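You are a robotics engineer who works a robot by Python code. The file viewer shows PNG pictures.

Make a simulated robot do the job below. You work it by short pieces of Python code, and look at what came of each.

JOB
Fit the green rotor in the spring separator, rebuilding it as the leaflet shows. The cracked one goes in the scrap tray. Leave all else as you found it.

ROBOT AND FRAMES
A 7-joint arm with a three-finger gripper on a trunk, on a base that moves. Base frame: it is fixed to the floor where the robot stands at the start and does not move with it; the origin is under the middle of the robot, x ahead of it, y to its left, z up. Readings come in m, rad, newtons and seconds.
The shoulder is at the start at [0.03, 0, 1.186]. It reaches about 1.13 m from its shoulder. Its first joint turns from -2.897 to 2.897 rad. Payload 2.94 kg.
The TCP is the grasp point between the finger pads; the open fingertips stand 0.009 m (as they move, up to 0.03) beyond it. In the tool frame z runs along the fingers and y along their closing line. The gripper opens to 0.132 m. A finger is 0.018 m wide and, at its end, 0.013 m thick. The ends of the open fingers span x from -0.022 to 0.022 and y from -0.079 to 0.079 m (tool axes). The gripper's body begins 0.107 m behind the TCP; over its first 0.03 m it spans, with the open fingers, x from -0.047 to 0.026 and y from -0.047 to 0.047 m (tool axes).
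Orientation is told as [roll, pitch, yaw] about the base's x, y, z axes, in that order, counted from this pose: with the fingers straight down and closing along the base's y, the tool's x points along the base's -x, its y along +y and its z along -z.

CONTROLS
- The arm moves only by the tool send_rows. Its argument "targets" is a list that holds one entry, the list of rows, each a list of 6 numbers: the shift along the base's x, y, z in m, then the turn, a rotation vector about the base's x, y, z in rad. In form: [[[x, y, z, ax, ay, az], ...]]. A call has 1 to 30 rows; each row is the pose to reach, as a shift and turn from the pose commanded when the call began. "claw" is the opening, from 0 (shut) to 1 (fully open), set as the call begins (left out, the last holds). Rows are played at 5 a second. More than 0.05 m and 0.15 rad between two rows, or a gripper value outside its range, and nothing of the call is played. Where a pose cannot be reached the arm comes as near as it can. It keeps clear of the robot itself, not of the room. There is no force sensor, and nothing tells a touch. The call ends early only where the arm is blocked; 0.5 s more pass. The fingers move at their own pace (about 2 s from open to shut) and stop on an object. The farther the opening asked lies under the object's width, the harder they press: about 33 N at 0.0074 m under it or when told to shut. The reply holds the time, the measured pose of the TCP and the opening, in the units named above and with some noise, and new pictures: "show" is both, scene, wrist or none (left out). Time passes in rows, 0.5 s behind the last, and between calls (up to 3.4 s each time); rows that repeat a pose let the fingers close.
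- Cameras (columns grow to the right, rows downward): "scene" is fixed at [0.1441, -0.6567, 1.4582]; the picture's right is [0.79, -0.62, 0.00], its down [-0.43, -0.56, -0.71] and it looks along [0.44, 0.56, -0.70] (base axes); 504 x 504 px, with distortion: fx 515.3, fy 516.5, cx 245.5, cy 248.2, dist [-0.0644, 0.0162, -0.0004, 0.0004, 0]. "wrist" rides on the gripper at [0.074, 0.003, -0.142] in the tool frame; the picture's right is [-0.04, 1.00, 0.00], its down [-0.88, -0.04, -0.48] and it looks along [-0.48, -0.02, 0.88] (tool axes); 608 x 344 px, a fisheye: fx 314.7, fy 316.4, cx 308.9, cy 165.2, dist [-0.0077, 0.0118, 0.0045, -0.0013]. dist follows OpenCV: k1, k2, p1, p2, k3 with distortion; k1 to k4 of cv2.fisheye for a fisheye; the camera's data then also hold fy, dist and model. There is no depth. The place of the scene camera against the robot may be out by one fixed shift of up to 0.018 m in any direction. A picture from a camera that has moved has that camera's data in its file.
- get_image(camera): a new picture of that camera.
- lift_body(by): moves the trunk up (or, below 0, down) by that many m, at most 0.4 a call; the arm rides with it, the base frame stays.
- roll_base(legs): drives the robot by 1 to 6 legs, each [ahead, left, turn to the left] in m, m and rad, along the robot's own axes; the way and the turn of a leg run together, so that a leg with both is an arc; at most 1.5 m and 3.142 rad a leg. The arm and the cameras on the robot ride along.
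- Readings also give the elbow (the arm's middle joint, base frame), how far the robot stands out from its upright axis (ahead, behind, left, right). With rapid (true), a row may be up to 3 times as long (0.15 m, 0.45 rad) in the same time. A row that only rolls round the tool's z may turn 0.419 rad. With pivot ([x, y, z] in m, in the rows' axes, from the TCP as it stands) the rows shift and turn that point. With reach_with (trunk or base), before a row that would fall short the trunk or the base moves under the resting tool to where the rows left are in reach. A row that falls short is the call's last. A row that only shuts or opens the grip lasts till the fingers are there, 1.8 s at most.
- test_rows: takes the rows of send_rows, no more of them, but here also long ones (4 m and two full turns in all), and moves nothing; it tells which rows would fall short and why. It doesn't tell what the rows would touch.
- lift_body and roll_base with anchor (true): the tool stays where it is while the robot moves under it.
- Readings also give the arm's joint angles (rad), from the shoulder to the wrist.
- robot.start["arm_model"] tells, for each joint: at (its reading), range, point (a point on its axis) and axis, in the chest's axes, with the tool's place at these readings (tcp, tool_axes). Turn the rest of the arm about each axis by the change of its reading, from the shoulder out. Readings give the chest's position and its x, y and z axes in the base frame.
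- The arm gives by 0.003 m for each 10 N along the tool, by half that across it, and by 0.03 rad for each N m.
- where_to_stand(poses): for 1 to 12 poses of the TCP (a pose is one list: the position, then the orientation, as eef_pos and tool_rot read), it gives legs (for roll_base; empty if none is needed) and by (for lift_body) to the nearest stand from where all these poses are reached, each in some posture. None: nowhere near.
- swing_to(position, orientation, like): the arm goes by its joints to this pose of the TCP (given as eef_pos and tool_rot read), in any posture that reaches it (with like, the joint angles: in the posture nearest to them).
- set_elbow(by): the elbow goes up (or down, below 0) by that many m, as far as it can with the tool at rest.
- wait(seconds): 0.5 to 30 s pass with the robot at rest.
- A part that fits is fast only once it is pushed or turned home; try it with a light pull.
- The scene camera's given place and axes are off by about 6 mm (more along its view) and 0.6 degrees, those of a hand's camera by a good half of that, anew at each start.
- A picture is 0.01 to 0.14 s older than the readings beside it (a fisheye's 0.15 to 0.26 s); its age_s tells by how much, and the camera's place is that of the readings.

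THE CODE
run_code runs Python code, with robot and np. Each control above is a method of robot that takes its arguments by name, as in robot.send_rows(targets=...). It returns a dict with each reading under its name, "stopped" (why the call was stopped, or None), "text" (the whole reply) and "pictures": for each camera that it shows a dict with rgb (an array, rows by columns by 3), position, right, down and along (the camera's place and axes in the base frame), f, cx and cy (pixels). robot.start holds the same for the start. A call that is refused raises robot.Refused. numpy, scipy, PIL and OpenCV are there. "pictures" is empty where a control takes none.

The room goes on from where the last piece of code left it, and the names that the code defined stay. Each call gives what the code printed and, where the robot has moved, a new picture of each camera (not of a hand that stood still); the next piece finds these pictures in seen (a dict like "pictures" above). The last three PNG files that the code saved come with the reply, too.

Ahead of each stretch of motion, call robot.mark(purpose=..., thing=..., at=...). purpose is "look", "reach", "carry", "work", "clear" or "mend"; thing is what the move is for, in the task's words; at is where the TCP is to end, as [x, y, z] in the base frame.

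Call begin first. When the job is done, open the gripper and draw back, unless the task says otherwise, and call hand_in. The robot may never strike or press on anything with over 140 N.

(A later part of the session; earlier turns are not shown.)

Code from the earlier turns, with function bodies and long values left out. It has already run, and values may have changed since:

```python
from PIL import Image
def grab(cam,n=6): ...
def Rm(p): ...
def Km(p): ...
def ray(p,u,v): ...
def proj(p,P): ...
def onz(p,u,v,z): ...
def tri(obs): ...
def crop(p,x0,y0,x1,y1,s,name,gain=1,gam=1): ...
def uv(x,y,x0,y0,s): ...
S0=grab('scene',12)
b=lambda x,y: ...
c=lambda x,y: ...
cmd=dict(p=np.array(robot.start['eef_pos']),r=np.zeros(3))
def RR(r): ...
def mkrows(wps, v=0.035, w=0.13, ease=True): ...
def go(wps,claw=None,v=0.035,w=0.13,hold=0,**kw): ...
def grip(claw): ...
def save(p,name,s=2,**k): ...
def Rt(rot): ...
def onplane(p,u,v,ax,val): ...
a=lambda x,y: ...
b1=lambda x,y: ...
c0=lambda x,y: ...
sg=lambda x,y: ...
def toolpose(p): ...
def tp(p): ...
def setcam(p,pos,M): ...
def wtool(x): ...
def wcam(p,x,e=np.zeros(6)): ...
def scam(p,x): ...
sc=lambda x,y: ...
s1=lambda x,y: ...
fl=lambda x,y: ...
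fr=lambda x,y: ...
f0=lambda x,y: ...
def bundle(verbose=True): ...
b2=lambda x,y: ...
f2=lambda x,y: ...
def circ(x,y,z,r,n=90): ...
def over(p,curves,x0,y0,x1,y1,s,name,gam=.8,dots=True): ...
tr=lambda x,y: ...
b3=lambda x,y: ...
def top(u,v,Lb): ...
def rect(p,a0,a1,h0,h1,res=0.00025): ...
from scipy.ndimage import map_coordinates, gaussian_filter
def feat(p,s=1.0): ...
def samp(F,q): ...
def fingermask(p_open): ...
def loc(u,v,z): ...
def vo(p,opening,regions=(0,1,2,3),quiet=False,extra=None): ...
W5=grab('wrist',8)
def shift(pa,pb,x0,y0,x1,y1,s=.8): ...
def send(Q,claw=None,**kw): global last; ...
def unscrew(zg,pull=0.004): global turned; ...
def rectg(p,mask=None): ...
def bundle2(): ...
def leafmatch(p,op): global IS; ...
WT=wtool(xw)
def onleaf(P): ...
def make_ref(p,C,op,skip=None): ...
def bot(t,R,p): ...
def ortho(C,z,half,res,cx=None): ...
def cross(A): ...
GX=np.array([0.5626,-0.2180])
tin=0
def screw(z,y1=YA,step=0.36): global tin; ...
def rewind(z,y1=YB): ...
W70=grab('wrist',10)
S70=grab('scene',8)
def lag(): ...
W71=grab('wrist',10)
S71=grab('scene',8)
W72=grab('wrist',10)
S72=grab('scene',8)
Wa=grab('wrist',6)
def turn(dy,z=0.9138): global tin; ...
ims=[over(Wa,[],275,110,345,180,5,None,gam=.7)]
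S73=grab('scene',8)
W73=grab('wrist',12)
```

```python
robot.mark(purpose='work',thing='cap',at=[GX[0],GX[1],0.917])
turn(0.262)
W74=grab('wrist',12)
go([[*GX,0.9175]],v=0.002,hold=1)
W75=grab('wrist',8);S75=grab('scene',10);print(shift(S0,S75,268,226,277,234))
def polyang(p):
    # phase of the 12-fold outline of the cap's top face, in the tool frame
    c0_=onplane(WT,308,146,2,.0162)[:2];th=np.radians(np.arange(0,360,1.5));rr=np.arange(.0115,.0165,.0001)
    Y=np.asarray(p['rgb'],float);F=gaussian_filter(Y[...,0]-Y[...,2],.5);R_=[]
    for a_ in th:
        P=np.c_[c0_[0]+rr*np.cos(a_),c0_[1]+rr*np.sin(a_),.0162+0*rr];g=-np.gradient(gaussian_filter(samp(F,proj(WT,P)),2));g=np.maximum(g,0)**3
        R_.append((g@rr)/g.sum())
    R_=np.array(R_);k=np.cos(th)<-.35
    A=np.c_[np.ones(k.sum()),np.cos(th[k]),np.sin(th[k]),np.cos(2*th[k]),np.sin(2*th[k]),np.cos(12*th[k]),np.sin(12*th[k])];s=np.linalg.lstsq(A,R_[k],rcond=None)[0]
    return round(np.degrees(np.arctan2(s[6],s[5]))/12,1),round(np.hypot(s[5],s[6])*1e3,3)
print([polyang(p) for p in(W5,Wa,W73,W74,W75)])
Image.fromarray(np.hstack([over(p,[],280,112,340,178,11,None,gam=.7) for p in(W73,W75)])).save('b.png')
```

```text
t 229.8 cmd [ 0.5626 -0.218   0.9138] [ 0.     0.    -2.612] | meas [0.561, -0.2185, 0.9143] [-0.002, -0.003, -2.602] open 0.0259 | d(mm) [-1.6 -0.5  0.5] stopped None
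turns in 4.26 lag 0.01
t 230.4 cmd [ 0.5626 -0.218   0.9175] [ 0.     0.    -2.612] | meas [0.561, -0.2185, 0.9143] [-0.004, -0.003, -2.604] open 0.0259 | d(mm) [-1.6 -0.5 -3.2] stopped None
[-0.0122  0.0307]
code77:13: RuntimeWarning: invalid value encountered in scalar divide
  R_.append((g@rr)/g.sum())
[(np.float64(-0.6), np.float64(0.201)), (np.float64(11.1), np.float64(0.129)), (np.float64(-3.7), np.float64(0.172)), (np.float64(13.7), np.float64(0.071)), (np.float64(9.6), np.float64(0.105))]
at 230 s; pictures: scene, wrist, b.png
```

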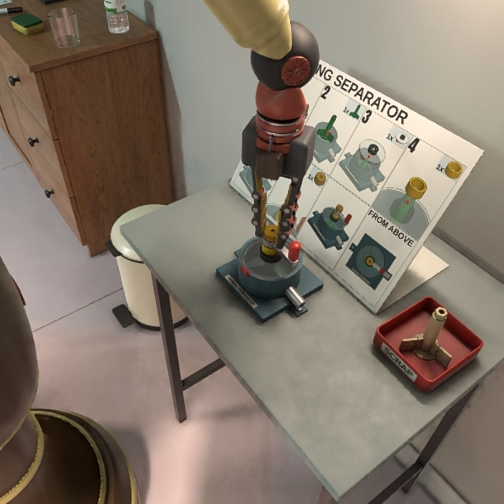

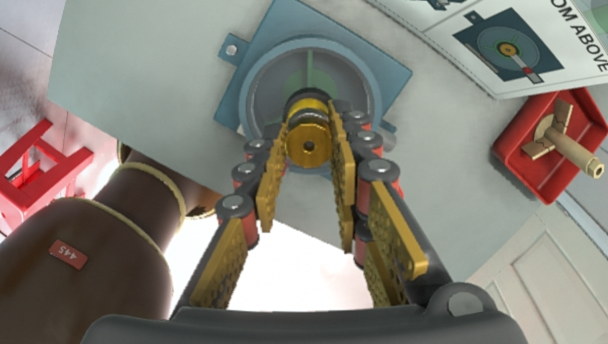

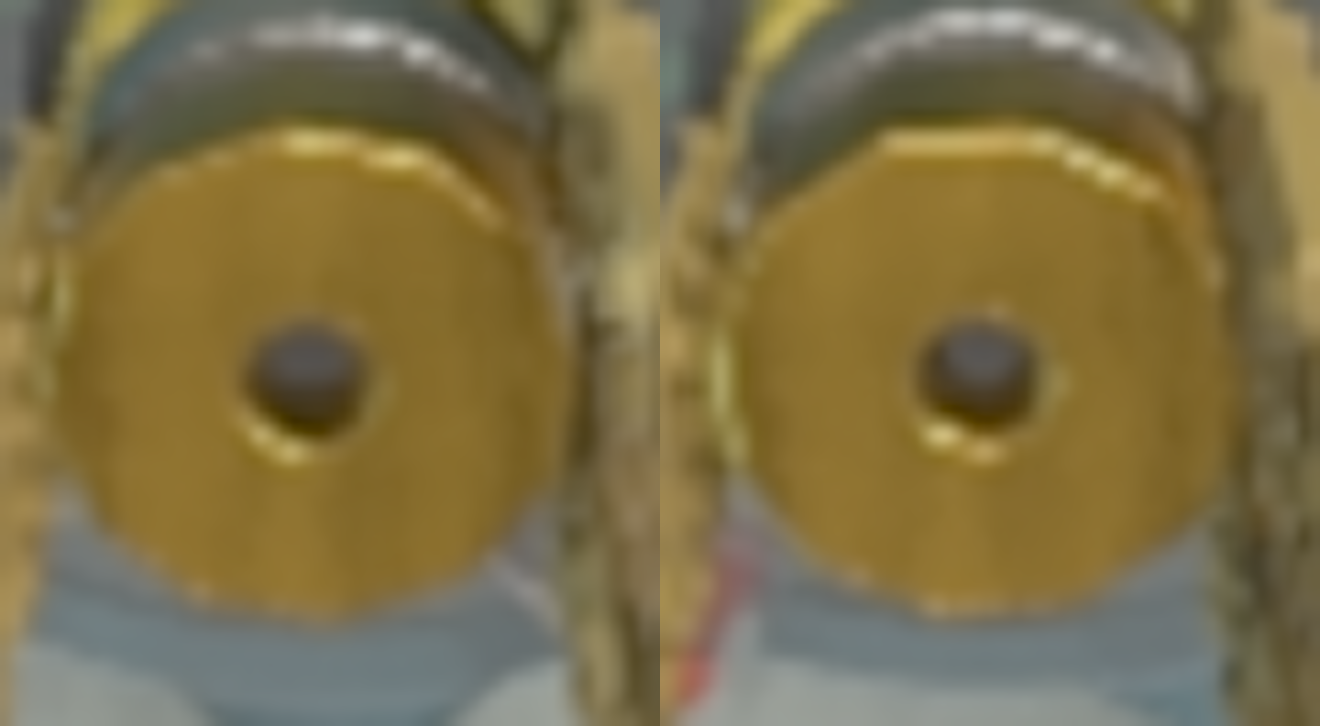

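```python
robot.mark(purpose='clear',thing='cap',at=[0.47,-0.10,1.04])
send(np.array([[*GX,0.9145,0,0,cmd['r'][2]]]*3),claw=0.26)
go([[*GX,0.96]],v=0.018)
go([[0.555,-0.21,0.99,-2.5],[0.47,-0.10,1.04,-1.7]],claw=1.0,v=0.03,w=0.14,hold=1)
```

```text
t 231.4 cmd [ 0.5626 -0.218   0.9145] [ 0.     0.    -2.612] | meas [0.5619, -0.2186, 0.9151] [-0.003, -0.002, -2.612] open 0.0342 | d(mm) [-0.7 -0.6  0.6] stopped None
t 232.4 cmd [ 0.5626 -0.218   0.96  ] [ 0.     0.    -2.612] | meas [0.5612, -0.2198, 0.9605] [-0.003, -0.002, -2.612] open 0.0342 | d(mm) [-1.4 -1.8  0.5] stopped None
t 235.0 cmd [ 0.47 -0.1   1.04] [ 0.   0.  -1.7] | meas [0.4697, -0.0997, 1.0409] [0.0, 0.003, -1.699] open 0.131 | d(mm) [-0.3  0.3  0.9] stopped None
at 235 s; pictures: scene, wrist
```

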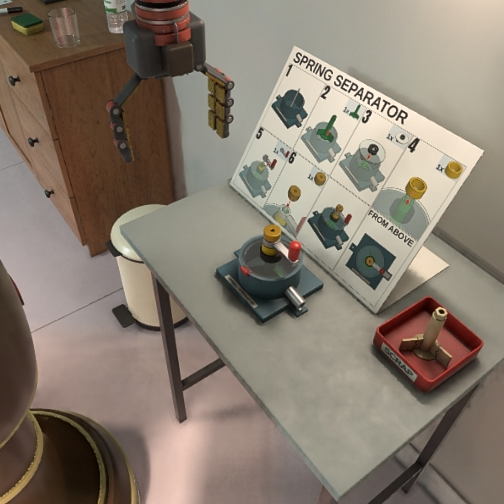

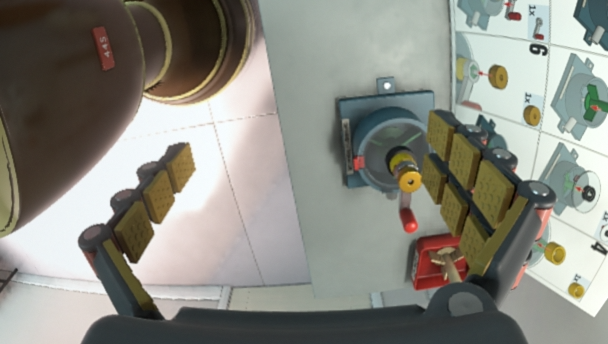

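```python
SF_=grab('scene',12);WF=grab('wrist',8)
Image.fromarray(np.hstack([over(p,[],212,212,328,328,6,None) for p in(S0,SF_)])).save('a.png')
crop(SF_,110,30,504,504,2,'b.png');crop(WF,250,60,520,260,4,'c.png',gam=.8)
print('cap',shift(S0,SF_,262,222,284,244),'tab',shift(S0,SF_,237,264,252,279),'hub',shift(S0,SF_,259,246,283,266),'handle',shift(S0,SF_,288,238,303,262),'tray',shift(S0,SF_,372,325,420,392),'leaflet',shift(S0,SF_,370,150,470,300))
```

```text
cap [-0.0478 -0.0164] tab [ 0.0354 -0.2762] hub [ 0.0952 -0.1683] handle [-0.6072 -0.2474] tray [0.     0.0232] leaflet [-0.0008  0.0001]
at 235 s; pictures: a.png, b.png, c.png
```

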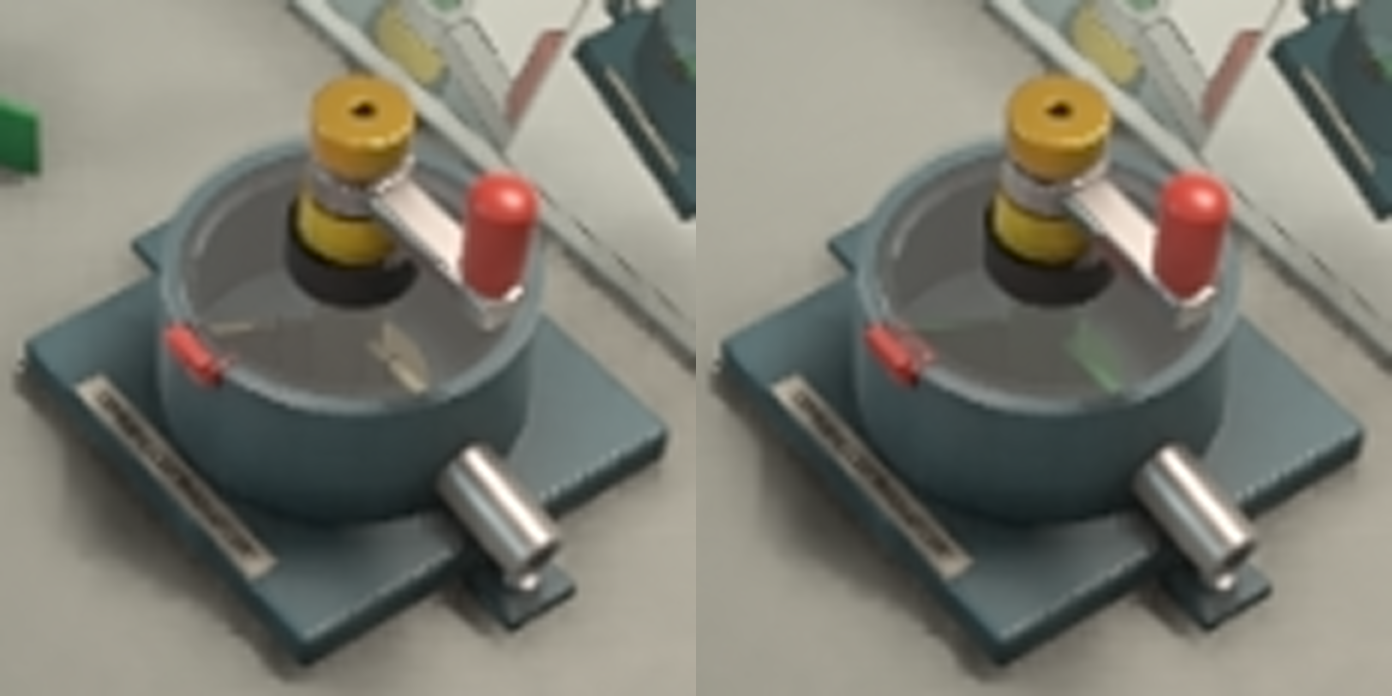

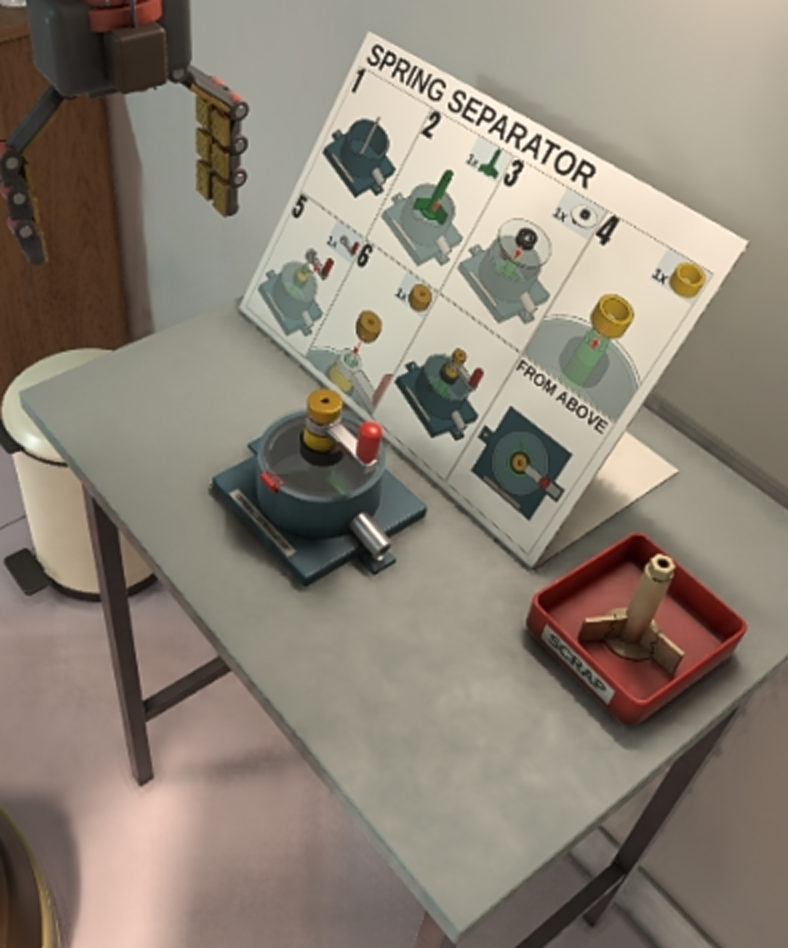

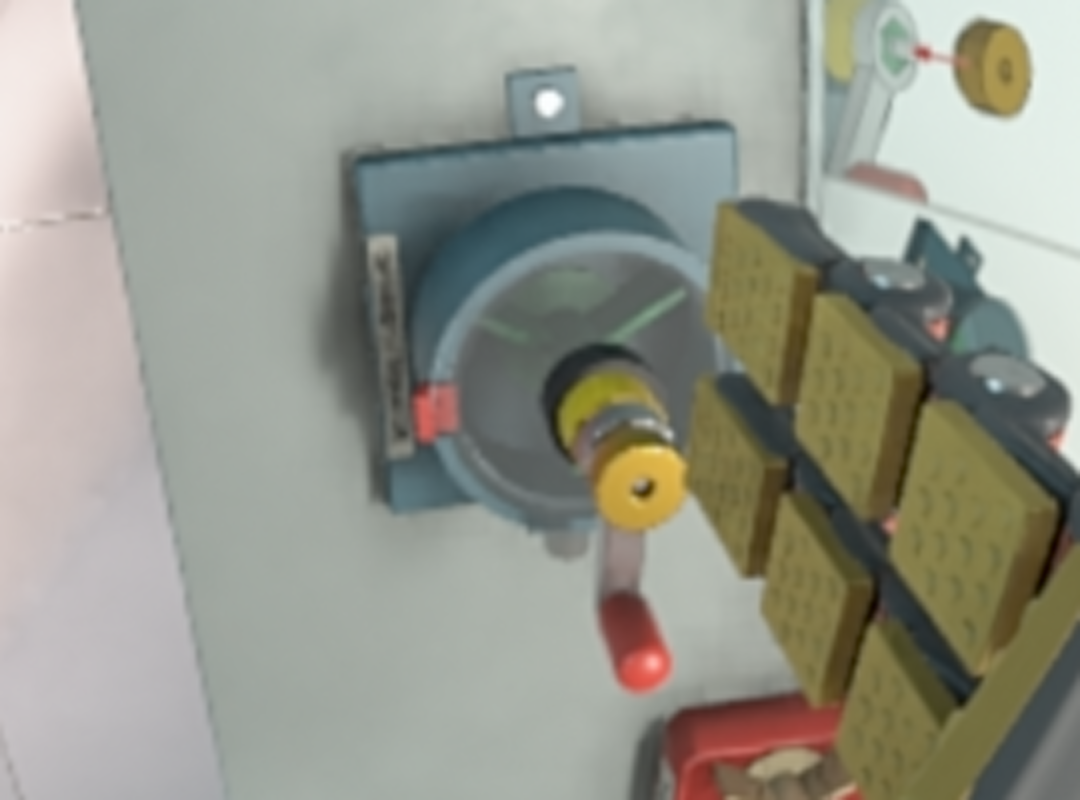

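Request:
hand_in()

```text
Handed in.
```

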